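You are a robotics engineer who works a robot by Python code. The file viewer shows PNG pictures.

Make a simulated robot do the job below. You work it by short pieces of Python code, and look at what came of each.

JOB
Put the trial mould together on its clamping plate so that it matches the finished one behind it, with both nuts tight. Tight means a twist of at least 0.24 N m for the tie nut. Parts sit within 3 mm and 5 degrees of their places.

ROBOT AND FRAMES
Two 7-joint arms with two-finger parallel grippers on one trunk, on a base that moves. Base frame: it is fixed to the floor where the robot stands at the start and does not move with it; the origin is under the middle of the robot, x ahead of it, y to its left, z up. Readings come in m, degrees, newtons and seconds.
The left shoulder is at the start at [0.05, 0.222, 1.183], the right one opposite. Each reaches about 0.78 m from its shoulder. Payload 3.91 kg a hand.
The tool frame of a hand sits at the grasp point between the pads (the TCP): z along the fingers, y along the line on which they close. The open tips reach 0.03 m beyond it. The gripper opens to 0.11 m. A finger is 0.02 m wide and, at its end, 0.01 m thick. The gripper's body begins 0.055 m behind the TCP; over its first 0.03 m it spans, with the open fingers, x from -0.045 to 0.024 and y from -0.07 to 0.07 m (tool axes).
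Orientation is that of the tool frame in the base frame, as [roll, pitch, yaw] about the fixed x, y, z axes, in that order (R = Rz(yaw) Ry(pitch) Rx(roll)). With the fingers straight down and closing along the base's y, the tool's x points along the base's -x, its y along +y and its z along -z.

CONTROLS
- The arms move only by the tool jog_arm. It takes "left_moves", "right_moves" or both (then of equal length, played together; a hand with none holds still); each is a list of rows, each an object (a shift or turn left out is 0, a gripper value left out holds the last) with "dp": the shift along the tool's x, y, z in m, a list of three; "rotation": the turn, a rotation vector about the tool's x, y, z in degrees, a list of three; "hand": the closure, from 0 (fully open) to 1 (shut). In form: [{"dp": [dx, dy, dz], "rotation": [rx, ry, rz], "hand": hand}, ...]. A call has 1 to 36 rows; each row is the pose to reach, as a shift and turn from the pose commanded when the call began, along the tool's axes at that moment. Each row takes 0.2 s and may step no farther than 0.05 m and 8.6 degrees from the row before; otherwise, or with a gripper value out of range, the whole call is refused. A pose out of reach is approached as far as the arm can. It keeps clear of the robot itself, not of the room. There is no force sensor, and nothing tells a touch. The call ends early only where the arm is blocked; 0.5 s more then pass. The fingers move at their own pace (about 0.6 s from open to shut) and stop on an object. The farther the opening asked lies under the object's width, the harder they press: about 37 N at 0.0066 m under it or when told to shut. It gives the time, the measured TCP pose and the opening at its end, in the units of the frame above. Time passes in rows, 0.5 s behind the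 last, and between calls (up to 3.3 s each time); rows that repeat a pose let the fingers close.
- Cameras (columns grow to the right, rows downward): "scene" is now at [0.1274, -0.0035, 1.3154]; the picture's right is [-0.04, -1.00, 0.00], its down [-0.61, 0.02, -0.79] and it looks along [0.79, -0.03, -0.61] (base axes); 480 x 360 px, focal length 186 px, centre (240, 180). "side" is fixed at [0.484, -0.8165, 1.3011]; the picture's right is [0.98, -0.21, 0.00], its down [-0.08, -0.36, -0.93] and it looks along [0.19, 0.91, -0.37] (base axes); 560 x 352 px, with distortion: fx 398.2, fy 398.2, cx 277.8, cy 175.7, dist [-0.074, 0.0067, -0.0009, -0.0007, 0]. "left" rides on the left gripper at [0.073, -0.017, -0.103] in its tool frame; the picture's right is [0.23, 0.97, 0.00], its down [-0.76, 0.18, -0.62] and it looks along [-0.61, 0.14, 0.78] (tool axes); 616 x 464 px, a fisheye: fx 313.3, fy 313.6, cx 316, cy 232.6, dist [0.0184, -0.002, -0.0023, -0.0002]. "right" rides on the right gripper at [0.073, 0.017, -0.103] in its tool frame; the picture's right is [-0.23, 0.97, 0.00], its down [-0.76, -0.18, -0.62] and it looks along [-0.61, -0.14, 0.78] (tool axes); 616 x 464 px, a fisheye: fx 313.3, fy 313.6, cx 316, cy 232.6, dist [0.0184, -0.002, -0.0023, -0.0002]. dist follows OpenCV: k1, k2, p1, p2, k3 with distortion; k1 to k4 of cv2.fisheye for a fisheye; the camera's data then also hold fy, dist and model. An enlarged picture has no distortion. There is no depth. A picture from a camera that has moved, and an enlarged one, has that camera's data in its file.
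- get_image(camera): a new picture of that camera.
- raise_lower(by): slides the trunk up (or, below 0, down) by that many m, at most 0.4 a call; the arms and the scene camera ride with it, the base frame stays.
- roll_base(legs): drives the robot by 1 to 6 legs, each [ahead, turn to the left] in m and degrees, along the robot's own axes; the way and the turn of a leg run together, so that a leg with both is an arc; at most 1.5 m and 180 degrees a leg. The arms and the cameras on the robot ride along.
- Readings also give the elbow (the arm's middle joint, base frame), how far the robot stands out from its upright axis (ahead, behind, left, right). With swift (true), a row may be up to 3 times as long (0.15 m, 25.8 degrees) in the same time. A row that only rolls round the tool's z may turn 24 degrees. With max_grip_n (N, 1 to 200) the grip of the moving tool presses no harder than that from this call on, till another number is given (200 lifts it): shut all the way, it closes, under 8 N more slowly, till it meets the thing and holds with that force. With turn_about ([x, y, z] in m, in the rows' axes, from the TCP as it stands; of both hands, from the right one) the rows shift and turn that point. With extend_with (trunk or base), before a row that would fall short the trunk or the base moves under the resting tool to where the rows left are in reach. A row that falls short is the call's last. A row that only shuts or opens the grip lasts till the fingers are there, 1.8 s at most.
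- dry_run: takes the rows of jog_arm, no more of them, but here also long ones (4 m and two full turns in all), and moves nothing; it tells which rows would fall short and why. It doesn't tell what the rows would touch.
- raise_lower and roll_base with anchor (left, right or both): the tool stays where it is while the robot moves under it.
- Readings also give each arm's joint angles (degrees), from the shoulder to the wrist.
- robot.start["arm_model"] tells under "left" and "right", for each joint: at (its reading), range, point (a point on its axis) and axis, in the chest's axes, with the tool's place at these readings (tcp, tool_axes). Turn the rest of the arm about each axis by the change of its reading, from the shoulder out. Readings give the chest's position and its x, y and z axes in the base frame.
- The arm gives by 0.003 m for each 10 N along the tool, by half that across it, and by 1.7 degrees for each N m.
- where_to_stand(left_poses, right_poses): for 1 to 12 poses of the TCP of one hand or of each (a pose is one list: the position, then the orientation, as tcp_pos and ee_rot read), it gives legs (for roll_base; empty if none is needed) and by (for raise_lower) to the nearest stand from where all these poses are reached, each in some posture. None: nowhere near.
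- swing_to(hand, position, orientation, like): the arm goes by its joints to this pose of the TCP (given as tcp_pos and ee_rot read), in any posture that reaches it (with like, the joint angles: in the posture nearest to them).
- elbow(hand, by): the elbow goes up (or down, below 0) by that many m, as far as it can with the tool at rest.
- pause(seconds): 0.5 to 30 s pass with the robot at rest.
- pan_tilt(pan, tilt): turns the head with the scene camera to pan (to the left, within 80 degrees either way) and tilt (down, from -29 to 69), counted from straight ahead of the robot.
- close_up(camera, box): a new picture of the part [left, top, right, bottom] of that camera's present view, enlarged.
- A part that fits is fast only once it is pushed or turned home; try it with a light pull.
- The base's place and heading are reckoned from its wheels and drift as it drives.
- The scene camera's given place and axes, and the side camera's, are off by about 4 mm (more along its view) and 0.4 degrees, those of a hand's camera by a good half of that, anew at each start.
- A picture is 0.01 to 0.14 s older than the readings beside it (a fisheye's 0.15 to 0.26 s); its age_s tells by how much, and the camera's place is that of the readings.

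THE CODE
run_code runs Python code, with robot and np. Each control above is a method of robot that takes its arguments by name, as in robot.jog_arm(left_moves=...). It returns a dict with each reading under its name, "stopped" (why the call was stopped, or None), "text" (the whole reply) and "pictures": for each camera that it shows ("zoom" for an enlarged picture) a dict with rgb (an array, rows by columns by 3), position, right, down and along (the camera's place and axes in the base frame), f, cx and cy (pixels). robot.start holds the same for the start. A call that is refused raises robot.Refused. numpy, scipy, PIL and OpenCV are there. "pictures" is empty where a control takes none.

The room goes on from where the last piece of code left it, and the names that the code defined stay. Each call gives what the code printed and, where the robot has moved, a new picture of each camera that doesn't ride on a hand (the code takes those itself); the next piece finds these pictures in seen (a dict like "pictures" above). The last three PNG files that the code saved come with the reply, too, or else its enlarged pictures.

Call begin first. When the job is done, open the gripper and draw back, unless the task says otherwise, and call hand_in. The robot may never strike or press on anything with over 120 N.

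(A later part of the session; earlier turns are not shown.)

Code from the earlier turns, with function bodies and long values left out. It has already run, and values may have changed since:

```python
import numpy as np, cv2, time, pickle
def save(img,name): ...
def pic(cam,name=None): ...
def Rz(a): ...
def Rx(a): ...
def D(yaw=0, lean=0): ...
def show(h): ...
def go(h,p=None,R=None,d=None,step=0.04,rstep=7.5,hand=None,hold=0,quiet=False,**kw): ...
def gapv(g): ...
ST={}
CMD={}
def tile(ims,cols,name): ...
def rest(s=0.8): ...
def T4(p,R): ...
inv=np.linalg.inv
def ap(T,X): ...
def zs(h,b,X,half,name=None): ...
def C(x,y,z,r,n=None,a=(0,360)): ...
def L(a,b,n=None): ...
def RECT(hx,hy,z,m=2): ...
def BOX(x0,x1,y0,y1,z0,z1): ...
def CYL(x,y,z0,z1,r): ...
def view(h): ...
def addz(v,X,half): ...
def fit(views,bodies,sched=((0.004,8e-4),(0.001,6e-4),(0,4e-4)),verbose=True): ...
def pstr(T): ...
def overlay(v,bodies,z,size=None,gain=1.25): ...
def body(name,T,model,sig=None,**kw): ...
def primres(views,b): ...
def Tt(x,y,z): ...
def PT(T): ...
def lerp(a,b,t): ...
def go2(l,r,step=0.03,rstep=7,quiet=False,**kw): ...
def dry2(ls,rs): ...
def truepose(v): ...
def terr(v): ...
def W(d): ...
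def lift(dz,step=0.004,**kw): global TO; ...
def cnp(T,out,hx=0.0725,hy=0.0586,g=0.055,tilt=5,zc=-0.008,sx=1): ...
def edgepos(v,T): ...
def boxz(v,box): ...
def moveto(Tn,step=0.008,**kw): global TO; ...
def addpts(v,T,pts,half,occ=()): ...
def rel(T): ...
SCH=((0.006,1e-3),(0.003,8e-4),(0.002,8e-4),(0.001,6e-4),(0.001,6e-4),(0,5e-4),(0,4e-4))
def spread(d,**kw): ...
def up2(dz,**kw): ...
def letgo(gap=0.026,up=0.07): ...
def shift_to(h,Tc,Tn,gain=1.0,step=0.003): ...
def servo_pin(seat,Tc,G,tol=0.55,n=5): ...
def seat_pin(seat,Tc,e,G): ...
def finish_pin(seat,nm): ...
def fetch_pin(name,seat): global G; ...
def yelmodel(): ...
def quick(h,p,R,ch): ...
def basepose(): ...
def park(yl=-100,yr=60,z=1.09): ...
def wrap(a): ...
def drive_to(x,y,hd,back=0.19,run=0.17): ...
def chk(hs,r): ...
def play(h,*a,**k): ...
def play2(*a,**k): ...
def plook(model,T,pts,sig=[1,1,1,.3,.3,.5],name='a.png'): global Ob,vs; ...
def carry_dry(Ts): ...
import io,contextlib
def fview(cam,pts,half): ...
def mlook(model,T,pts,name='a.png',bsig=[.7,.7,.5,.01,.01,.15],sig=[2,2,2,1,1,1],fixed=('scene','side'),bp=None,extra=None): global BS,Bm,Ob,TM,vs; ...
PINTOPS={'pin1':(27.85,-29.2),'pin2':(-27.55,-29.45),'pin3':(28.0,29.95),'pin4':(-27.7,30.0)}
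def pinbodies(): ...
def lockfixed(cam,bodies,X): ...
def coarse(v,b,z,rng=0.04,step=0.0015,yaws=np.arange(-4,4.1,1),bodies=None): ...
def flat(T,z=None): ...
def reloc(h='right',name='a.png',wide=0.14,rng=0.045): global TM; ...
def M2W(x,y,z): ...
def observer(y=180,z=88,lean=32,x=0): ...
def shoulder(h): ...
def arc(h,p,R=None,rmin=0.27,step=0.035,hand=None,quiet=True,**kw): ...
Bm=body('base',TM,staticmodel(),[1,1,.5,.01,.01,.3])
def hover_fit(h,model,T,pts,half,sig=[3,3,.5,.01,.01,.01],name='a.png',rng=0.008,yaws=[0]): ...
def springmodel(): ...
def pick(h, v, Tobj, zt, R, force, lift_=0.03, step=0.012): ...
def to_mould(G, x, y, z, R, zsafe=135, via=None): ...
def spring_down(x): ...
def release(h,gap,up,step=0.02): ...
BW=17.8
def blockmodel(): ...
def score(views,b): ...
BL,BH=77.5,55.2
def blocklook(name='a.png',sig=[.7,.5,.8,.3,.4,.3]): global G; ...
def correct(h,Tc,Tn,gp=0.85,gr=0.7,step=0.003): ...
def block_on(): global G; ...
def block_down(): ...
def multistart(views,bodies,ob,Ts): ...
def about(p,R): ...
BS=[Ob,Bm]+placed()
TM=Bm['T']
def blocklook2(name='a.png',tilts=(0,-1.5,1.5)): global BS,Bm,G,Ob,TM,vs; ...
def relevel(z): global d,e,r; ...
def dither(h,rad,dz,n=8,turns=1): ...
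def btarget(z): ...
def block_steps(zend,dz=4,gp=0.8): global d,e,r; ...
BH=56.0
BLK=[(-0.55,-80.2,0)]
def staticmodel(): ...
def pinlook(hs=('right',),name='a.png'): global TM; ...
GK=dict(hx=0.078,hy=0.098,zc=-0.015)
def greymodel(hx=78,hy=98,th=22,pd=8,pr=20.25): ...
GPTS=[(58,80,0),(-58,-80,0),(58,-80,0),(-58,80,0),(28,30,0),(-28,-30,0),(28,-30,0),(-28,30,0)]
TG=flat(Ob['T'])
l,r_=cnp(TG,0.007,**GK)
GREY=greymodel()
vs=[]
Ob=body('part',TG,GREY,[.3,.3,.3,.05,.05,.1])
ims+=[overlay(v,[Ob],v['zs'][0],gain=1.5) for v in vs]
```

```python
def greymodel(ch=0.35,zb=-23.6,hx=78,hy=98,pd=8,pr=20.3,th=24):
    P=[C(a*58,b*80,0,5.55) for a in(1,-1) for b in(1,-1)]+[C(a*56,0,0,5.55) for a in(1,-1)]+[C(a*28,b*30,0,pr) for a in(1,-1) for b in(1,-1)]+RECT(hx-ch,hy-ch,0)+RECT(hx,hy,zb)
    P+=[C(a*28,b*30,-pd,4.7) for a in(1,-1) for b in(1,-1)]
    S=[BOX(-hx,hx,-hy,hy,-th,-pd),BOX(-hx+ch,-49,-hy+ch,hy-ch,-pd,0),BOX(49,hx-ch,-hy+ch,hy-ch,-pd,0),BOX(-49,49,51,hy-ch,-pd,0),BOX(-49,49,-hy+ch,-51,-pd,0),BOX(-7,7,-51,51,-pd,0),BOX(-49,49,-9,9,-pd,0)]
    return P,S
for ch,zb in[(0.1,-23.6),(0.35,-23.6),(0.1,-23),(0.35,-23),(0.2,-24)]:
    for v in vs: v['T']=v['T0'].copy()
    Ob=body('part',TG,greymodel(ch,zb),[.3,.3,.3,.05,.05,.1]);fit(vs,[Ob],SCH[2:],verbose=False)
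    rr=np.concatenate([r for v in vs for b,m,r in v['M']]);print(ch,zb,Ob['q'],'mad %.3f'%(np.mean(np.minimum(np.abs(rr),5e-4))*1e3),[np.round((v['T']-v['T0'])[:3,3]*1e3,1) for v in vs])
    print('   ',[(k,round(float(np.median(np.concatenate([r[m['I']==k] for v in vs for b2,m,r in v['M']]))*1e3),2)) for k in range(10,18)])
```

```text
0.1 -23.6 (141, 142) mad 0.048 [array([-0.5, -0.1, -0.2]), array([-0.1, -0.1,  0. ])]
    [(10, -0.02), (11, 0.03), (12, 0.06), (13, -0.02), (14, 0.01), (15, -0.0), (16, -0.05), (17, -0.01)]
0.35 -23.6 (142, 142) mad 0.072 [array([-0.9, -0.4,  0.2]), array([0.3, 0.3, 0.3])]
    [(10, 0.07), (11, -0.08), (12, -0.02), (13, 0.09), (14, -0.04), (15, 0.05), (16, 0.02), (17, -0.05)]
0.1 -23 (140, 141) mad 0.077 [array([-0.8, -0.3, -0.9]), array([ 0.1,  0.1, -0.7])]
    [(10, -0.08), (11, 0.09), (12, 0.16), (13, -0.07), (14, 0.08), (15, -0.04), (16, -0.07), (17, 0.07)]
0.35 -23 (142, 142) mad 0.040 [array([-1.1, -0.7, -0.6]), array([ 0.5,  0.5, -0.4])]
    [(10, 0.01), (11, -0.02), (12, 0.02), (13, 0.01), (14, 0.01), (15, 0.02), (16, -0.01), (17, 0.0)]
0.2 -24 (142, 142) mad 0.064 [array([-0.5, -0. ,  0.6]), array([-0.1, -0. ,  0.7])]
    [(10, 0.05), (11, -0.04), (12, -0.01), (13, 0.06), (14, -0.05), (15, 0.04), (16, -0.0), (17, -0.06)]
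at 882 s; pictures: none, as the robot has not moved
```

```python
GREY=greymodel(0.12,-23.6)
def glook(T,name='a.png',sig=[1,1,1,.3,.3,.5]):
    global vs,Ob
    vs=[]
    for h,s in(('left',1),('right',-1)):
        v=view(h);addz(v,ap(T,np.array([s*66,s*86,-5])*1e-3),0.036);vs.append(v)
    Ob=body('part',T,GREY,sig);fit(vs,[Ob],SCH[1:])
    for v in vs: print(v['h'],terr(v),edgepos(v,Ob['T']),ST[v['h']+'_finger_gap'])
    if name: tile([overlay(v,[Ob],v['zs'][0],460,gain=1.5) for v in vs],2,name)
GK=dict(hx=0.078,hy=0.098,zc=-0.016)
go2(*cnp(TG,0.0,**GK),step=0.002,quiet=True);go2(*cnp(TG,-0.004,**GK),step=0.001,quiet=True);rest(0.5);print(ST['left_finger_gap'],ST['right_finger_gap'])
go2(*cnp(TG,-0.008,**GK),step=0.001,quiet=True);rest(0.6);glook(TG,None)
TO=TG.copy();lift(0.010,step=0.002,quiet=True);rest(0.7);glook(W([0,0,0.007])@TG)
```

```text
0.0556 0.0556
  view left shift [0.4 0.  0.4] rot 0.08 {'part': '70/73'}
  view right shift [-0.6 -0.2 -0.2] rot 0.09 {'part': '69/69'}
  body part pos [611.08 548.84 857.68] rot [ 0.11 -0.2   0.99] sd [0.47 0.47 0.46 0.11 0.11 0.1 ]
left (array([4.1, 6.4, 0.5]), array([ 0.9 , -0.66, -0.  ])) [[77.7, 58.7, -16.0], [38.7, 98.1, -15.8]] 0.0555
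right (array([-3. , -5.3, -1.1]), array([-1.29,  1.  , -0.25])) [[-77.7, -58.3, -16.9], [-38.5, -98.1, -16.8]] 0.0559
  view left shift [-0.6  2.3 -1.5] rot 0.27 {'part': '34/69'}
  view right shift [-0.1 -1.7  3.2] rot 0.28 {'part': '80/80'}
  body part pos [612.36 547.31 861.47] rot [ 0.23 -0.07  1.74] sd [0.47 0.47 0.47 0.11 0.11 0.1 ]
left (array([ 2.6,  9.6, -4.7]), array([ 1.2 , -0.75,  0.06])) [[76.4, 62.3, -15.0], [37.1, 102.8, -14.9]] 0.0564
right (array([-1.3, -7.1, -1.8]), array([-1.29,  0.85, -0.53])) [[-77.8, -57.5, -11.5], [-39.3, -98.1, -11.1]] 0.056
at 890 s; pictures: scene, side, a.png
```

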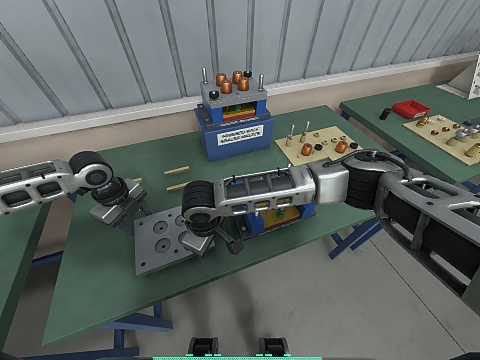

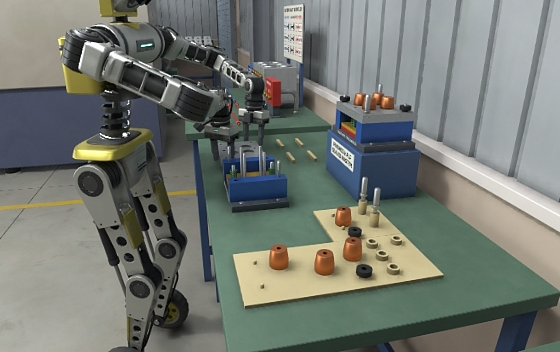

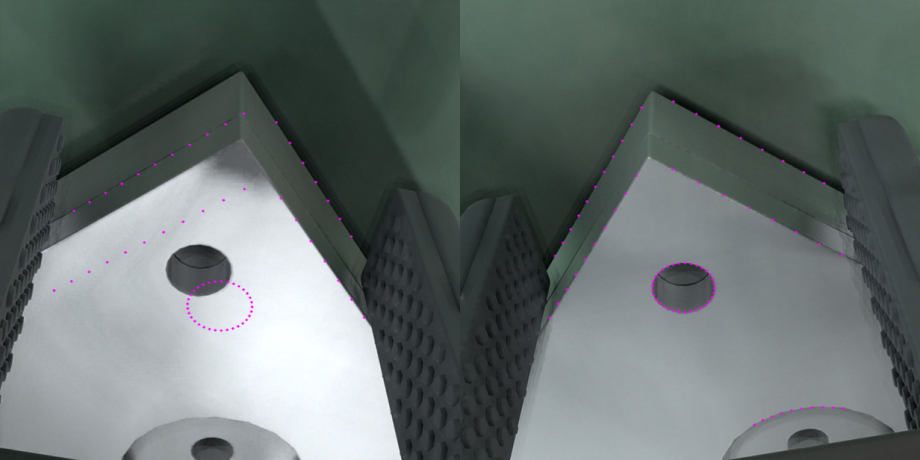

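```python
for dz in(0,0.003):
    glook(W([0,0,dz])@TG,'a.png' if dz==0 else 'b.png')
show('left');show('right')
s=pic('side');save(zs('side',s,TG[:3,3],0.09),'c.png')
```

```text
view left shift [0.1 0.2 0.1] rot 0.11 {'part': '74/76'}
  view right shift [-0.5 -0.4  0. ] rot 0.06 {'part': '80/80'}
  body part pos [611.4  548.9  857.75] rot [-0.01 -0.22  1.99] sd [0.47 0.47 0.46 0.1  0.11 0.1 ]
left (array([ 3.2,  7. , -2.7]), array([ 0.98, -0.53,  0.18])) [[77.9, 57.7, -9.2], [38.8, 98.3, -8.7]] 0.0564
right (array([-1.9, -5.8, -5.2]), array([-1.42,  0.94, -0.37])) [[-77.8, -57.4, -11.2], [-39.4, -98.1, -11.1]] 0.056
  view left shift [0.1 0.2 0.6] rot 0.14 {'part': '82/84'}
  view right shift [-0.4 -0.4  0.6] rot 0.07 {'part': '81/81'}
  body part pos [611.37 548.91 858.42] rot [-0.01 -0.21  2.02] sd [0.47 0.47 0.46 0.1  0.11 0.1 ]
left (array([ 3.1,  7.1, -2.1]), array([ 0.96, -0.51,  0.16])) [[77.9, 57.7, -9.2], [38.8, 98.3, -8.8]] 0.0564
right (array([-1.9, -5.8, -4.6]), array([-1.42,  0.92, -0.35])) [[-77.8, -57.4, -11.3], [-39.3, -98.1, -11.2]] 0.056
left t=890 pos [0.6766 0.6366 0.8783] meas-cmd mm [ 4.2  6.2 -2.6] rot [ 1.07 -0.62  0.23] gap 0.0564 q [54.5, 64.6, -78.4, 109.1, 72.5, -74.5, -69.7] stopped None
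right t=890 pos [0.5481 0.461  0.8762] meas-cmd mm [-1.  -5.7 -4.7] rot [-1.42  0.98 -0.37] gap 0.056 q [66.2, 2.8, -98.8, 96.8, 62.9, -81.1, 32.6] stopped None
at 890 s; pictures: a.png, b.png, c.png
```

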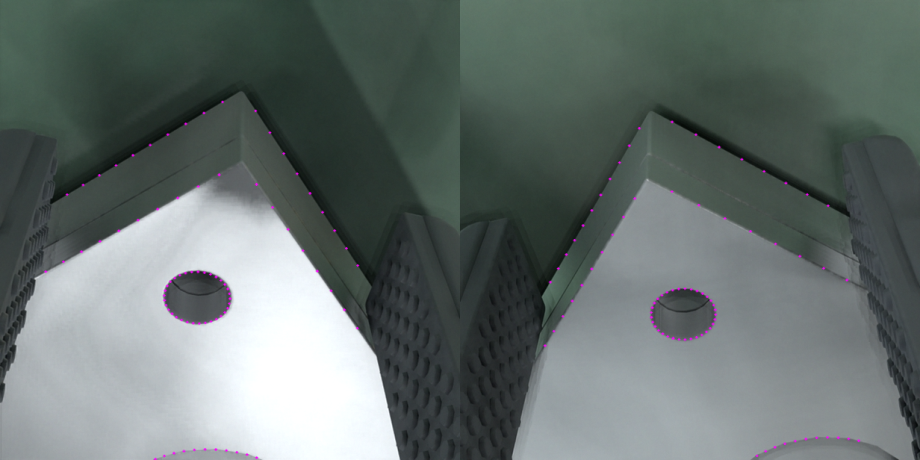

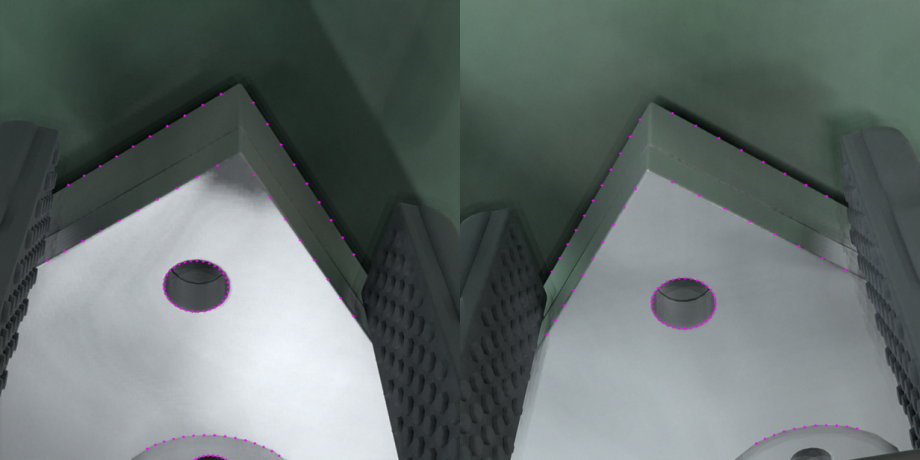

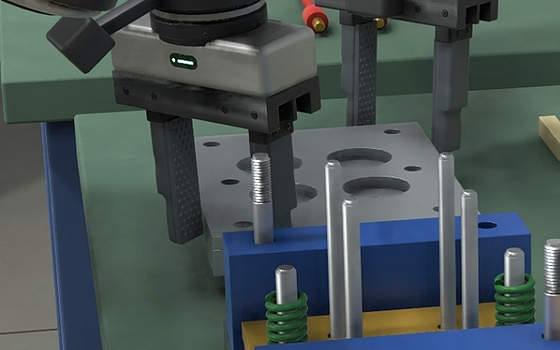

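```python
lift(-0.003,step=0.002,quiet=True)
spread(0.008,step=0.002,quiet=True);spread(0.008,step=0.004,quiet=True)
up2(0.085,step=0.02,quiet=True);rest(0.7)
def gfit(T,name='b.png'):
    global vs,Ob
    vs=[];Ob=body('part',T,GREY,[2,2,1,.05,.05,1])
    for h in('left','right'):
        v=view(h);addz(v,T[:3,3],0.12);addpts(v,T,GPTS,0.025);vs.append(v)
    fit(vs,[Ob],SCH[1:]);print(rel(Ob['T']),[terr(v) for v in vs])
    if name: tile([overlay(v,[Ob],v['zs'][0]) for v in vs],2,name)
    return flat(Ob['T'])
TG=gfit(T4([0.6114,0.5489,0.8579],Rz(2.0)))
def wp(h,T,up=0.0,lean=5,px=None,yaw=0,zin=-7.3):
    # pinch between a pocket's wall and the plate's outer y face
    s=1 if h=='left' else -1;px=s*28 if px is None else px;a=np.radians(lean)
    yi=47.7+zin*np.tan(a);g=(98-yi)/np.cos(a);tip=np.array([px,s*(yi+98)/2,zin-g/2*np.sin(a)])*1e-3
    R=Rx(-s*lean)@D(yaw);return ap(T,tip-R[:,2]*0.03+[0,0,up]),T[:3,:3]@R
def wpp(T,up=0.0,**k): return [wp(h,T,up,**k) for h in('left','right')]
print([ (np.round(ap(inv(TG),p)*1e3,1),np.round((TG[:3,:3].T@R)[:,2],3)) for p,R in wpp(TG)])
seq=[wpp(TG,0.07),wpp(TG,0.0),wpp(W([0,0,0.14])@TG),wpp(TM@Tt(0,150,155)),wpp(TM@Tt(0,0,155)),wpp(TM@Tt(0,0,80))]
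print(dry2([s[0] for s in seq],[s[1] for s in seq]))
```

```text
view left shift [ 0.2  0.4 -0.3] rot 0.07 {'part': '484/494'}
  view right shift [-0.2 -0.5  0.6] rot 0.12 {'part': '424/429'}
  body part pos [611.68 549.53 857.29] rot [ 0.02 -0.02  1.51] sd [0.5  0.5  0.45 0.04 0.04 0.07]
pos [  1.22 301.77  17.84] rot [ 0.02 -0.02  0.83] [(array([ 1.1,  0.8, -0.8]), array([-0.02,  0.02,  0.02])), (array([0.6, 0.6, 0.3]), array([-0.1 ,  0.07,  0.11]))]
[(array([28. , 75.1, 20.4]), array([-0.   , -0.087, -0.996])), (array([-28. , -75.1,  20.4]), array([ 0.   ,  0.087, -0.996]))]
every row is in reach
at 897 s; pictures: scene, side, b.png
```

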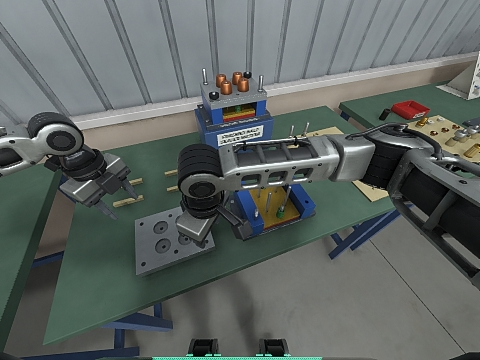

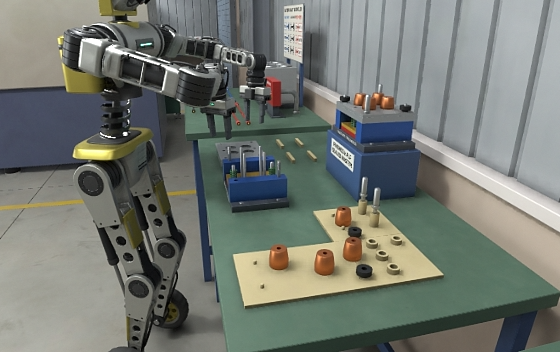

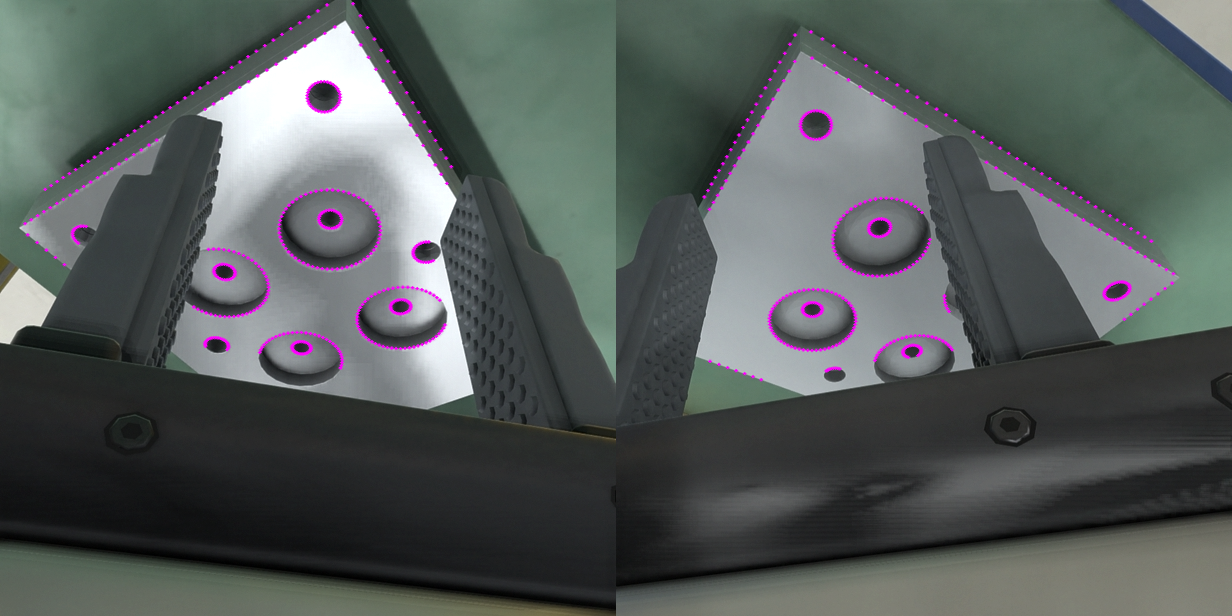

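```python
l,r_=wpp(TG,0.07)
play2([CMD['left']]*2,[CMD['right']]*2,hl=gapv(0.060),hr=gapv(0.060))
go('left',l[0]+[0.01,0.03,0.01],TG[:3,:3]@D(-65),quiet=True)
go2(l,r_,step=0.03,quiet=True)
go2(*wpp(TG,0.020),step=0.015);rest(0.7)
def tips(v,T):
    g=v['hands'][v['h']][1]/2
    return np.round(ap(inv(T)@truepose(v),[[0,g,0.03],[0,-g,0.03]])*1e3,1).tolist()
GPT2=[(-58,80,0),(-58,-80,0),(-56,0,0),(28,30,0),(-28,-30,0),(-28,30,0),(58,80,0),(58,-80,0),(-78,98,-10),(-78,-98,-10)]
def glook(T,name='a.png',sig=[1,1,1,.3,.3,.5],starts=None):
    global vs,Ob
    vs=[];Ob=body('part',T,GREY,sig)
    for h in('left','right'):
        v=view(h);addpts(v,T,GPT2,0.025);boxz(v,[130,0,500,370]);vs.append(v)
    if starts is not None:
        for v in vs: v['T0']=v['T'].copy()
        with contextlib.redirect_stdout(io.StringIO()): multistart(vs,[Ob],Ob,[W(np.array(s)*1e-3)@T for s in starts])
    fit(vs,[Ob],SCH[1:]);print(rel(Ob['T']))
    for v in vs: print(v['h'],terr(v),tips(v,Ob['T']),ST[v['h']+'_finger_gap'])
    if name: tile([overlay(v,[Ob],v['zs'][-1]) for v in vs],2,name)
glook(TG,sig=[.5,.5,.5,.05,.05,.2])
```

```text
left t=905 pos [0.639  0.6259 0.897 ] meas-cmd mm [ 1.3  0.5 -0.6] rot [ 0.   -0.1  -0.01] gap 0.0598 q [48.0, 68.4, -72.2, 121.0, 67.4, -74.5, 73.3] stopped None
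right t=905 pos [0.5854 0.4736 0.8978] meas-cmd mm [-0.3 -0.1  0.2] rot [-0.29 -0.21  0.09] gap 0.0598 q [64.2, -0.7, -89.8, 86.9, 65.9, -84.8, 66.4] stopped None
  view left shift [-0.1  0.3 -0.7] rot 0.05 {'part': '488/550'}
  view right shift [ 0.6 -0.3  0.3] rot 0.14 {'part': '471/487'}
  body part pos [611.43 549.57 857.47] rot [-0.02 -0.02  1.49] sd [0.36 0.36 0.35 0.04 0.04 0.08]
pos [  0.97 301.81  18.02] rot [-0.02 -0.02  0.81]
left (array([ 1. ,  1.4, -0.1]), array([-0.  , -0.11, -0.14])) [[29.4, 103.6, 7.6], [29.2, 44.1, 12.8]] 0.0598
right (array([0.4, 0.4, 0.7]), array([-0.22, -0.16,  0.13])) [[-27.3, -42.5, 13.4], [-27.2, -102.1, 8.4]] 0.0598
at 906 s; pictures: scene, side, a.png
```

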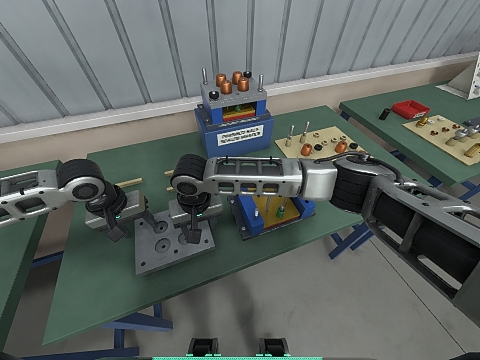

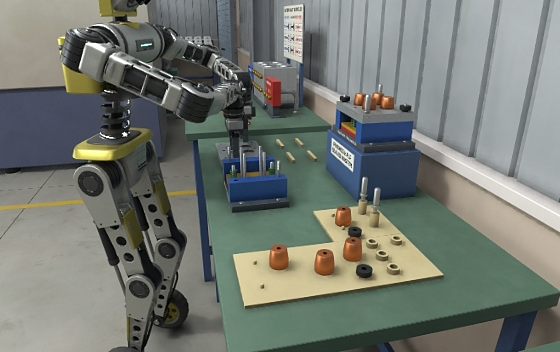

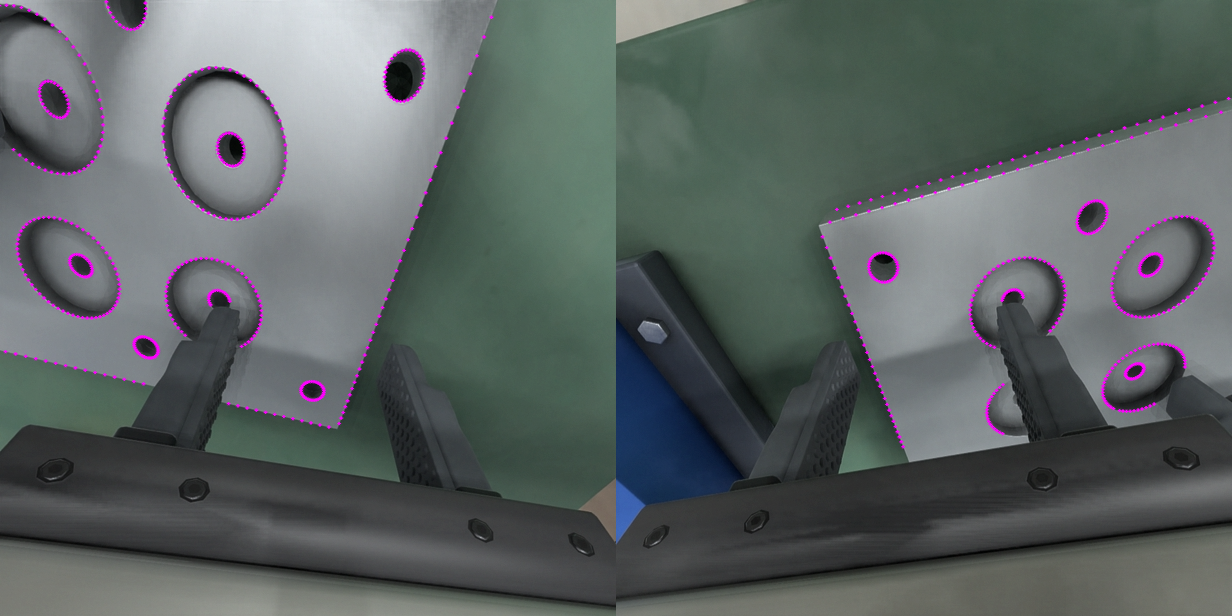

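```python
def true2(Ts,**kw):
    # shifts both commands so that the true poses (seen in vs) become Ts
    o=[PT(T4(*t)@inv(truepose(v))@v['cmd']) for t,v in zip(Ts,vs)];return go2(*o,**kw)
TG=flat(Ob['T'])
true2(wpp(TG,0.012),step=0.006,quiet=True);up2(-0.0115,step=0.004,quiet=True);rest(0.7)
glook(TG,sig=[.5,.5,.5,.05,.05,.2])
```

```text
view left shift [-0.6 -0.1 -0.2] rot 0.10 {'part': '478/536'}
  view right shift [ 0.9 -0.5  0.1] rot 0.15 {'part': '416/428'}
  body part pos [611.26 549.86 857.49] rot [-0.02 -0.03  1.5 ] sd [0.36 0.36 0.35 0.04 0.04 0.08]
pos [  0.81 302.11  18.04] rot [-0.02 -0.03  0.82]
left (array([ 0.8,  0.3, -0.2]), array([ 0.03, -0.23, -0.22])) [[28.1, 101.0, -11.7], [28.0, 41.4, -6.5]] 0.0598
right (array([0.1, 1. , 0.8]), array([ 0.18, -0.06,  0.26])) [[-28.3, -42.3, -6.1], [-28.2, -101.8, -11.7]] 0.0598
at 909 s; pictures: scene, side, a.png
```

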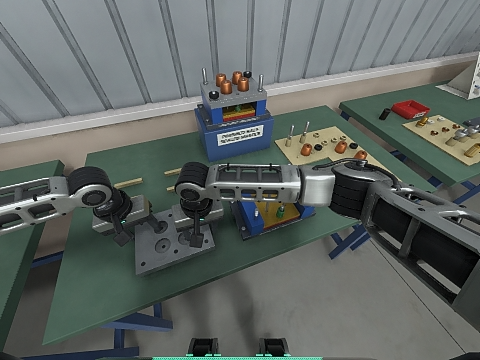

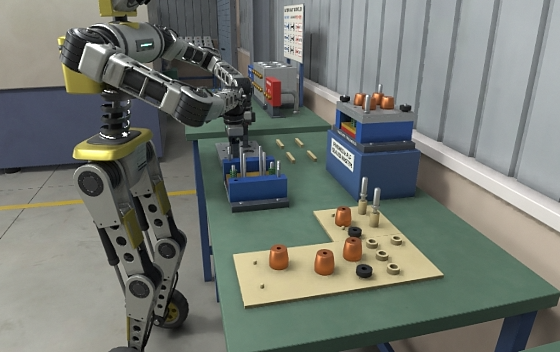

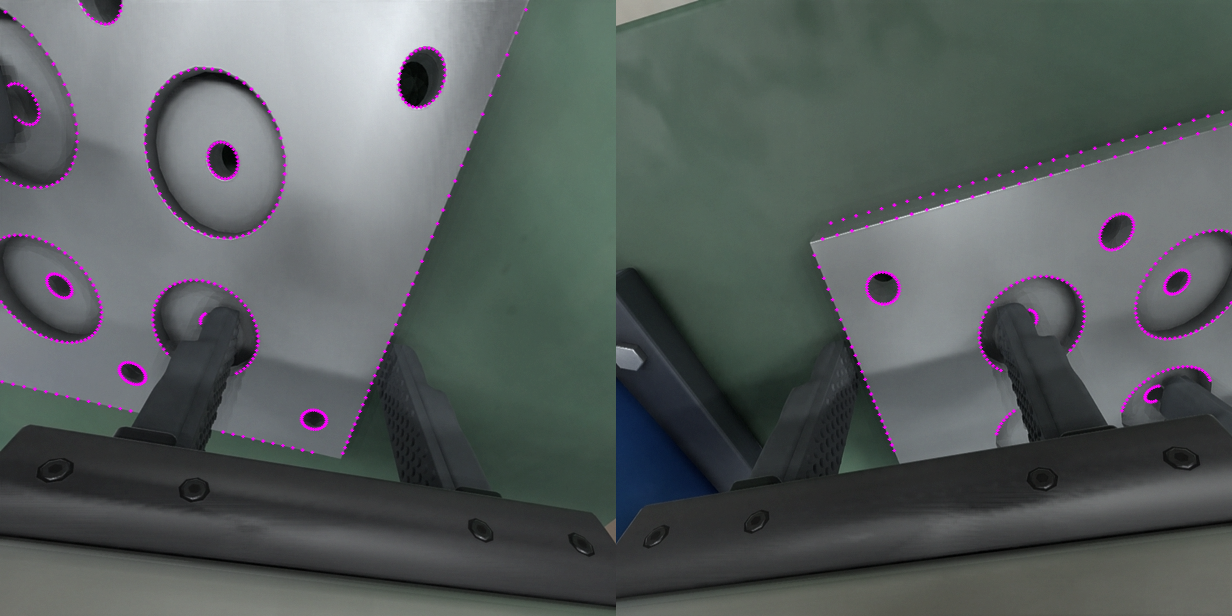

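```python
true2(wpp(TG,-0.0003),step=0.002,quiet=True);rest(0.3)
play2([CMD['left']]*3,[CMD['right']]*3,hl=1.0,hr=1.0,max_grip_n=200);rest(0.6)
glook(TG,None,sig=[.5,.5,.5,.05,.05,.2])
TO=TG.copy();lift(0.010,step=0.002,quiet=True);rest(0.7)
glook(W([0,0,0.004])@TG,sig=[1,1,3,1,1,.5],starts=[(0,0,-4),(0,0,-1),(0,0,2),(0,0,5)])
```

```text
Traceback (most recent call last):
  File "code142", line 1, in <module>
    true2(wpp(TG,-0.0003),step=0.002,quiet=True);rest(0.3)
                                                 ~~~~^^^^^
  File "code17", line 2, in rest
    def rest(s=0.8): return upd(robot.pause(seconds=s))
                                ~~~~~~~~~~~^^^^^^^^^^^
Refused: 0.3 is not a number from 0.5 to 30
at 910 s; pictures: scene, side
```

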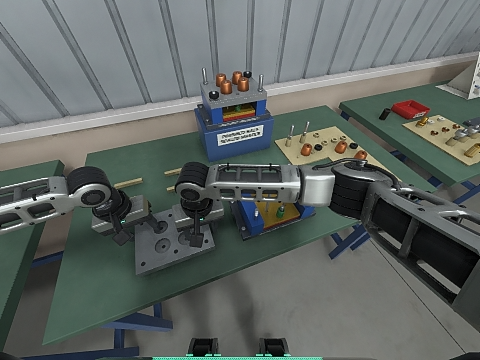

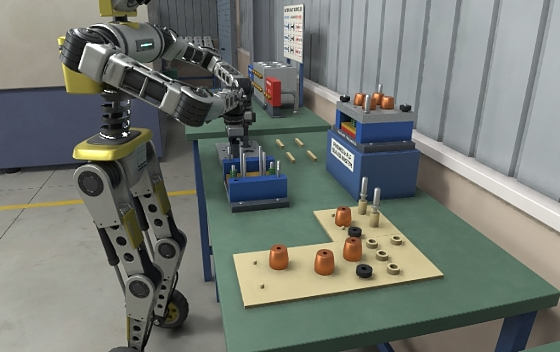

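```python
play2([CMD['left']]*3,[CMD['right']]*3,hl=1.0,hr=1.0,max_grip_n=200);rest(0.6)
glook(TG,None,sig=[.5,.5,.5,.05,.05,.2])
TO=TG.copy();lift(0.010,step=0.002,quiet=True);rest(0.7)
glook(W([0,0,0.004])@TG,sig=[1,1,3,1,1,.5],starts=[(0,0,-4),(0,0,-1),(0,0,2),(0,0,5)])
```

```text
view left shift [ 0.3 -0.1 -0.2] rot 0.05 {'part': '484/552'}
  view right shift [ 0.2 -0.1  0.6] rot 0.09 {'part': '423/442'}
  body part pos [611.18 549.69 857.3 ] rot [-0.01 -0.02  1.44] sd [0.36 0.36 0.35 0.04 0.04 0.08]
pos [  0.72 301.94  17.85] rot [-0.01 -0.02  0.76]
left (array([ 1.2,  1.5, -0.7]), array([ 0.05,  0.09, -0.03])) [[28.3, 97.7, -12.3], [28.5, 49.5, -8.1]] 0.0484
right (array([-0.1, -0.4,  1.1]), array([ 0.03,  0.19, -0.05])) [[-27.9, -50.2, -7.3], [-28.1, -98.1, -11.4]] 0.0481
  view left shift [-0.3 -0.2 -0.6] rot 0.04 {'part': '497/555'}
  view right shift [0.3 0.2 0.6] rot 0.06 {'part': '426/442'}
  body part pos [611.98 549.82 864.07] rot [ 0.08 -0.06  1.44] sd [0.47 0.47 0.5  0.08 0.09 0.08]
pos [  1.52 302.06  24.62] rot [ 0.08 -0.06  0.76]
left (array([ 2. ,  1.5, -3.7]), array([ 0.31,  0.06, -0.08])) [[28.4, 97.7, -12.1], [28.5, 49.5, -8.1]] 0.0484
right (array([ 0.7, -0.2, -2.2]), array([-0.1 ,  0.16, -0.  ])) [[-27.9, -50.3, -7.4], [-28.1, -98.0, -11.2]] 0.0478
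at 914 s; pictures: scene, side, a.png
```

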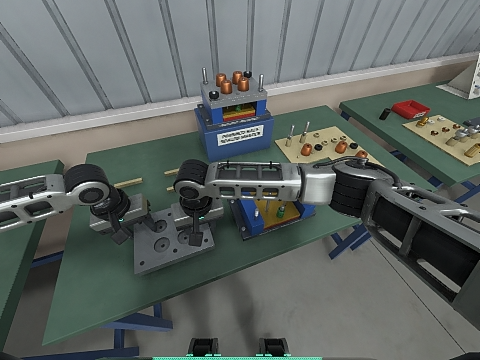

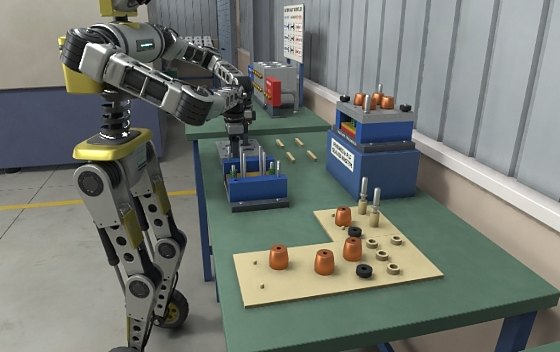

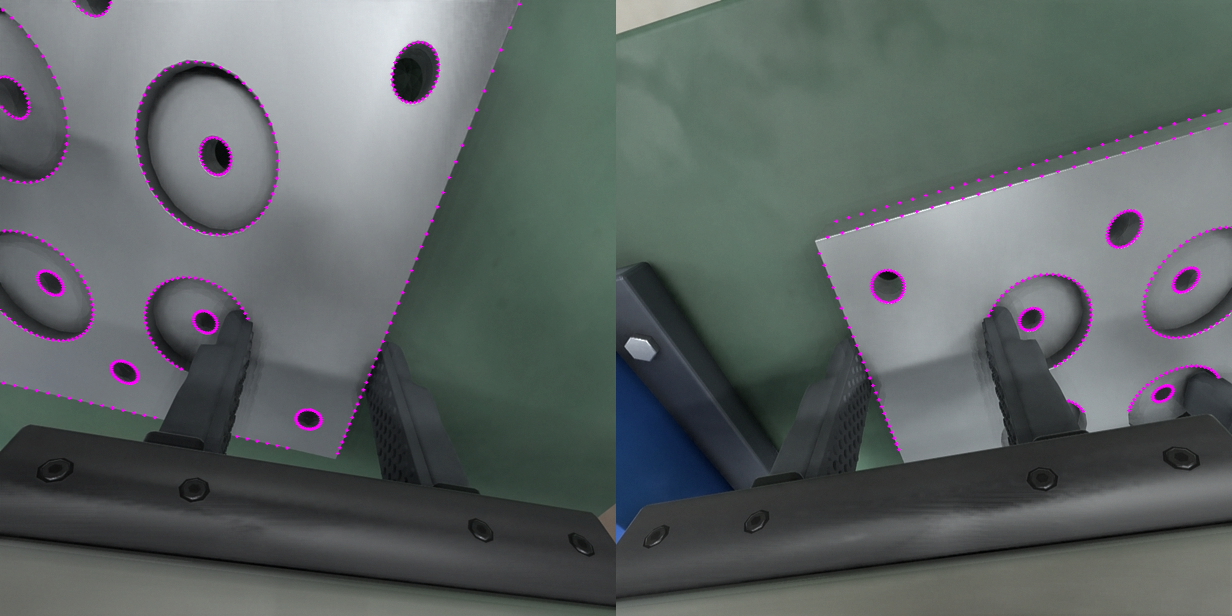

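```python
rest(4.0);glook(Ob['T'],None,sig=[1,1,1,.5,.5,.5])
GO=inv(TO)@Ob['T']
t=[tips(v,Ob['T']) for v in vs]
if t[0][1][2]<-7.3 and t[1][0][2]<-6.6:
    lift(0.04,step=0.008,quiet=True);rest(0.6);glook(TO@GO,None,sig=[2,2,2,.5,.5,.5])
    t=[tips(v,Ob['T']) for v in vs]
    if t[0][1][2]<-7.0 and t[1][0][2]<-6.3:
        lift(0.088,step=0.012,quiet=True);rest(0.6);glook(TO@GO,'a.png',sig=[2,2,2,.5,.5,.5])
```

```text
view left shift [-0.3 -0.1 -0.5] rot 0.04 {'part': '484/553'}
  view right shift [0.3 0.2 0.6] rot 0.05 {'part': '421/441'}
  body part pos [611.93 549.79 863.89] rot [ 0.07 -0.04  1.44] sd [0.47 0.47 0.45 0.08 0.08 0.08]
pos [  1.47 302.03  24.44] rot [ 0.07 -0.04  0.76]
left (array([ 1.9,  1.5, -3.9]), array([ 0.32,  0.06, -0.09])) [[28.3, 97.7, -12.1], [28.5, 49.5, -8.1]] 0.0484
right (array([ 0.6, -0.2, -2.4]), array([-0.11,  0.16, -0.  ])) [[-27.9, -50.3, -7.4], [-28.1, -98.0, -11.2]] 0.0478
  view left shift [-0.2  0.1 -0.3] rot 0.08 {'part': '493/551'}
  view right shift [ 0.3 -0.1  0.3] rot 0.05 {'part': '424/443'}
  body part pos [611.48 549.85 903.48] rot [ 0.07 -0.07  1.7 ] sd [0.51 0.52 0.49 0.08 0.09 0.08]
pos [  1.02 302.09  64.03] rot [ 0.07 -0.07  1.02]
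left (array([ 1.2,  1.6, -4.3]), array([0.36, 0.02, 0.15])) [[28.4, 97.7, -12.1], [28.6, 49.5, -8.1]] 0.0484
right (array([ 0.5, -0.2, -2.7]), array([-0.25,  0.15,  0.28])) [[-27.9, -50.3, -7.3], [-28.1, -98.0, -11.1]] 0.0478
  view left shift [-0.1 -0.1 -0.7] rot 0.07 {'part': '505/553'}
  view right shift [0.1 0.1 0.6] rot 0.06 {'part': '428/441'}
  body part pos [612.32 549.55 992.45] rot [ 0.63 -0.13  1.51] sd [0.51 0.52 0.49 0.08 0.09 0.08]
pos [  1.85 301.79 153.  ] rot [ 0.63 -0.13  0.84]
left (array([ 2.2,  1.1, -2.5]), array([ 0.96, -0.08, -0.01])) [[28.4, 97.4, -12.0], [28.6, 49.9, -8.1]] 0.0477
right (array([ 1.2, -0.5, -2.3]), array([-0.04,  0.08,  0.16])) [[-27.9, -50.3, -7.3], [-28.0, -98.0, -10.8]] 0.0478
at 924 s; pictures: scene, side, a.png
```

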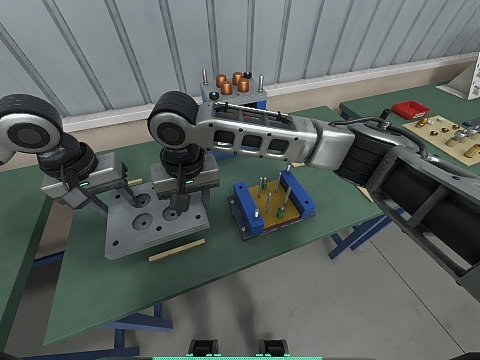

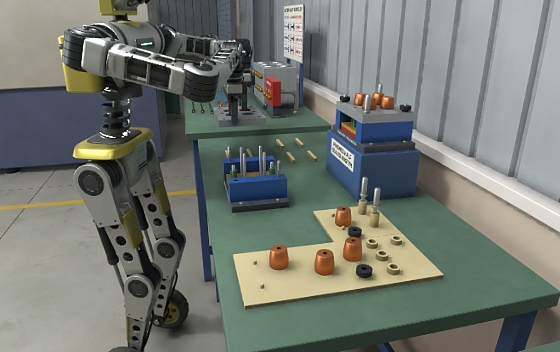

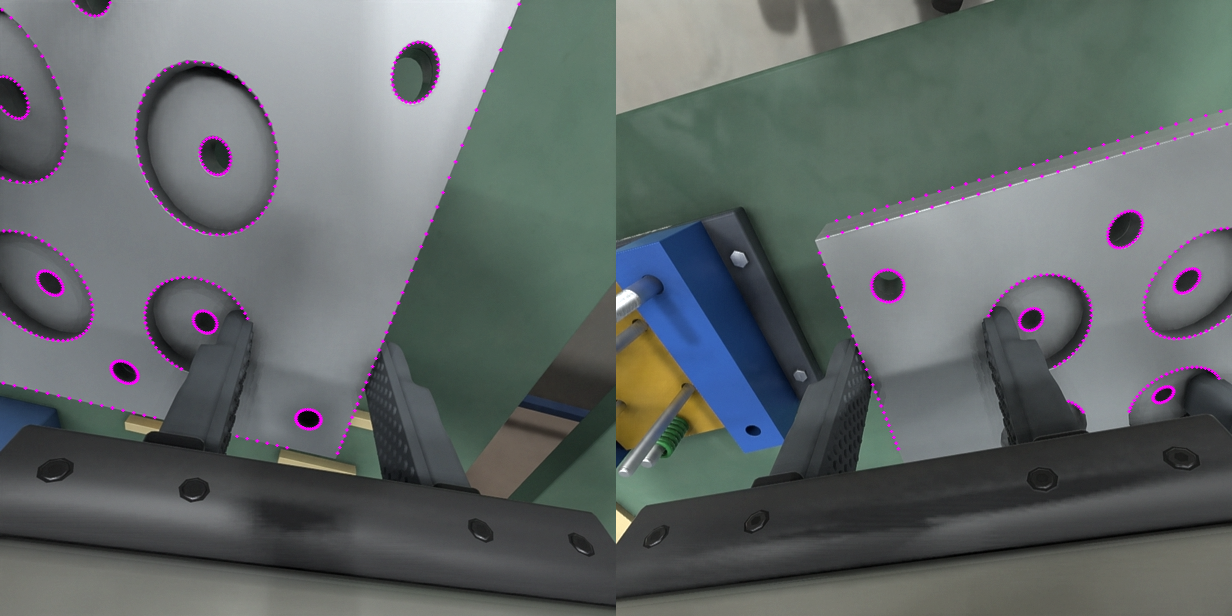

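```python
def pinprims():
    P=[]
    for n,(x,y) in PINTOPS.items(): P+=[C(x,y,112.6,2.5,16)]
    return P
def mould2():
    P,S=staticmodel()
    for b in BLK:
        x,y,_=b;P=P+[L((x+a*BL,y+c*BW,3),(x+a*BL,y+c*BW,BH-3)) for a in(1,-1) for c in(1,-1)]
    S=[s for s in S]+[CYL(s*56,0,20,55,9.2) for s in(1,-1)]
    return P+pinprims(),S
def gmlook(T,name='a.png',sig=[1.5,1.5,1.5,.4,.4,.4],bsig=[.7,.7,.5,.01,.01,.15],bp=None,show_=None):
    global vs,Ob,Bm,TM,BS,GO
    vs=[];Ob=body('part',T,GREY,sig);Bm=body('base',TM,mould2(),bsig);BS=[Ob,Bm]
    for h in('left','right'):
        v=view(h);addpts(v,T,GPT2,0.022);addpts(v,TM,bp or GBP,0.022,[Ob]);boxz(v,[110,0,500,390]);vs.append(v)
    with contextlib.redirect_stdout(io.StringIO()):
        fit(vs,[Ob],SCH[1:4])
        for v in vs: v['Tinit']=v['T'].copy()
        fit(vs,BS,SCH[2:])
    dM=(Bm['T']-TM)[:3,3]*1e3;TM=Bm['T'];r=inv(TM)@Ob['T'];GO=inv(TO)@Ob['T']
    e=[ap(r,np.array([s*58,-s*80,-24])*1e-3)*1e3-[s*58,-s*80,0] for s in(-1,1)]
    print(pstr(r),Ob['q'],Bm['q'],'NL',np.round(e[0],2),'FR',np.round(e[1],2),'dM',np.round(dM,1),'lag',[terr(v)[0].tolist() for v in vs],'tips',tips(vs[0],Ob['T'])[1][2],tips(vs[1],Ob['T'])[0][2])
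    if name: tile([overlay(v,BS,v['zs'][-1]) for v in vs],2,name)
    return r,e
GBP=[(-77,-80,56),(-77,-98,20),(-77,-62,20),(-72,-30,20),(-72,30,20),(-77,62,30),(-77,98,30),(-50,-111,4),(50,-111,4),(-50,111,4),(50,111,4),(-58,-80,56),(58,-80,100),(28,-30,110),(-28,-30,110),(-56,0,65),(-58,80,100)]
def gto(Tn,**kw):
    # moves the hands so that the plate, last seen at Ob['T'], comes to Tn
    moveto(Tn@inv(Ob['T'])@TO,quiet=True,**kw)
gto(TM@Tt(0,120,153),step=0.016);rest(0.7)
r,e=gmlook(TO@GO,'b.png',sig=[2,2,2,.5,.5,.5],bsig=[1.5,1.5,.7,.01,.01,.3])
gto(TM@Tt(0,0,150),step=0.014);rest(0.7)
r,e=gmlook(TO@GO,'a.png',sig=[2,2,2,.5,.5,.5])
```

```text
pos [ -0.64 118.33 155.02] rot [ 0.03  0.11 -0.11] (996, 1056) (288, 345) NL [ -0.53 118.46 131.18] FR [ -0.84 118.24 130.86] dM [0.4 1.5 0. ] lag [[2.5, 0.8, -0.5], [0.9, -0.5, -0.4]] tips -8.1 -7.5
pos [ -0.31   0.42 149.18] rot [-0.29  0.24  0.27] (929, 989) (125, 133) NL [ -0.78   0.02 125.01] FR [ -0.03   0.57 125.34] dM [ 0.  -0.2  0.3] lag [[1.8, 1.3, -1.6], [0.8, -0.3, -0.2]] tips -8.1 -7.2
at 931 s; pictures: scene, side, b.png, a.png
```

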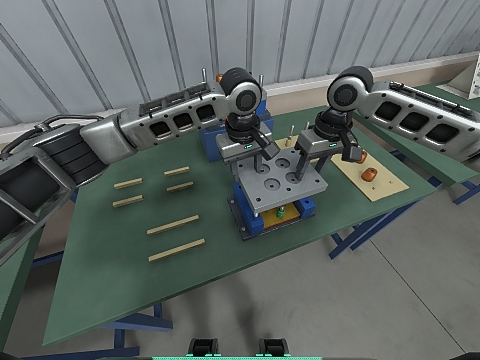

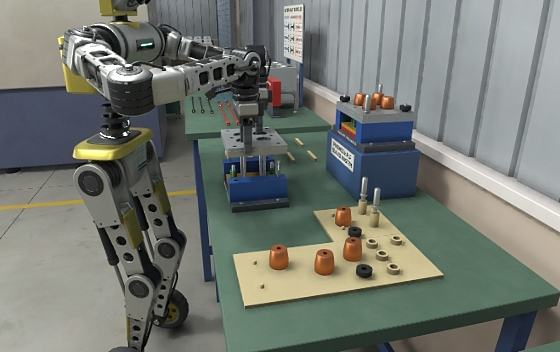

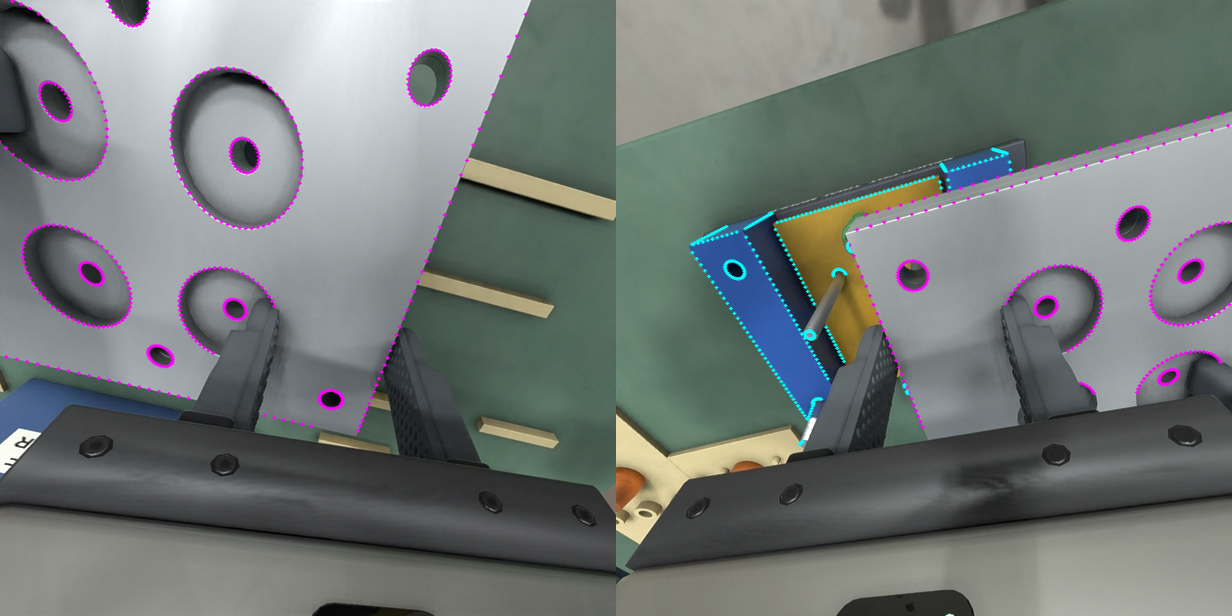

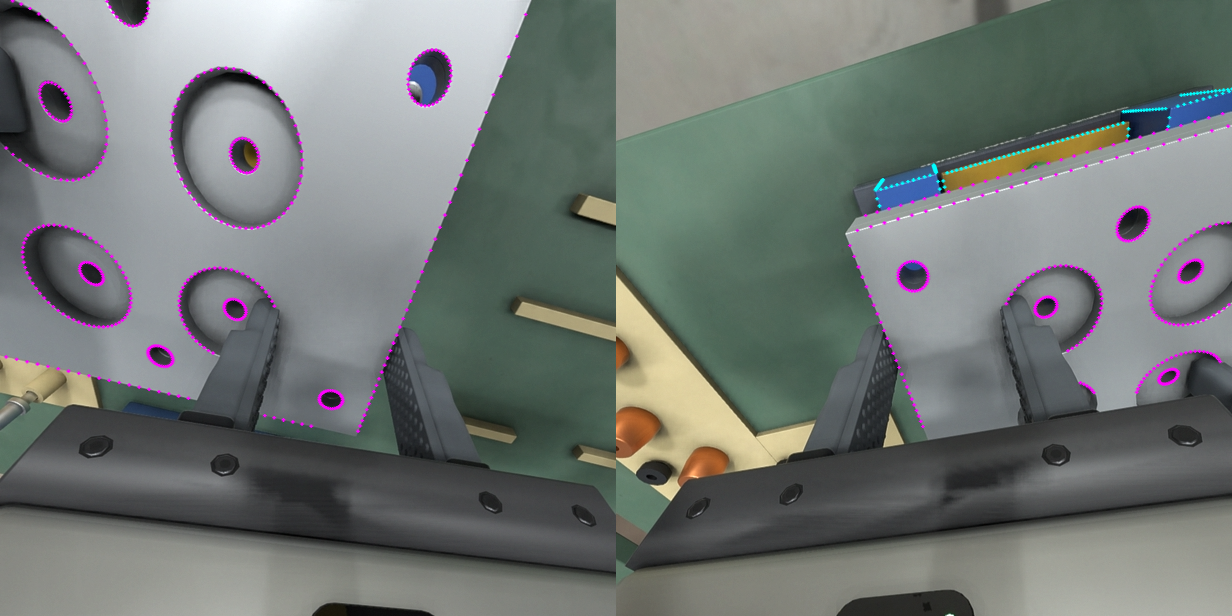

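```python
GB=[0,0,0]
def gstep(z,gp=0.7,gr=0.6,step=0.002,name='a.png',**kw):
    global r,e
    Tn=TM@Tt(GB[0],GB[1],z)@T4([0,0,0],Rz(GB[2]));Tc=Ob['T'];R=lerp(PT(Tc),PT(Tn),gr)[1];p=Tc[:3,3]+(Tn[:3,3]-Tc[:3,3])*[gp,gp,1]
    gto(T4(p,R),step=step,rstep=0.5);rest(0.5);r,e=gmlook(TO@GO,name,**kw)
def through(name='b.png',size=400):
    ims=[]
    for v,(x,y,zt,rt,rh,z0) in[(vs[0],(-58,80,102.2,4,5.55,0)),(vs[0],(*PINTOPS['pin4'],112.6,2.5,4.7,-8)),(vs[0],(*PINTOPS['pin3'],112.6,2.5,4.7,-8)),(vs[1],(*PINTOPS['pin2'],112.6,2.5,4.7,-8))]:
        xn,yn=(x,y) if abs(x)>50 else (np.sign(x)*28,np.sign(y)*30)
        z=zs(v['h'],v['b'],ap(Ob['T'],np.array([xn,yn,z0-6])*1e-3),0.012)
        A=body('part',Ob['T'],([C(xn,yn,z0,rh),C(xn,yn,-24,rh)],[]));B=body('base',TM,([C(x,y,zt,rt)],[]));ims.append(overlay(v,[A,B],z,size,gain=1.6))
    tile(ims,4,name)
gstep(142,step=0.004);gstep(139);through()
s=pic('side');save(zs('side',s,M2W(0,-30,108),0.06),'c.png')
```

```text
pos [ -0.06   0.44 142.76] rot [-0.14  0.03  0.2 ] (933, 988) (130, 133) NL [ -0.35   0.17 118.6 ] FR [  0.21   0.58 118.92] dM [-0.4 -0.4  0.3] lag [[1.3, 1.3, -0.4], [0.6, -0.4, 0.8]] tips -8.1 -7.3
pos [ -0.07   0.15 138.4 ] rot [-0.1   0.02  0.08] (937, 991) (123, 131) NL [ -0.18   0.03 114.28] FR [  0.03   0.18 114.52] dM [ 0.6 -0.2  0.3] lag [[2.0, 1.1, -0.9], [1.2, -0.5, 0.6]] tips -8.1 -7.3
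at 934 s; pictures: scene, side, a.png, b.png, c.png
```

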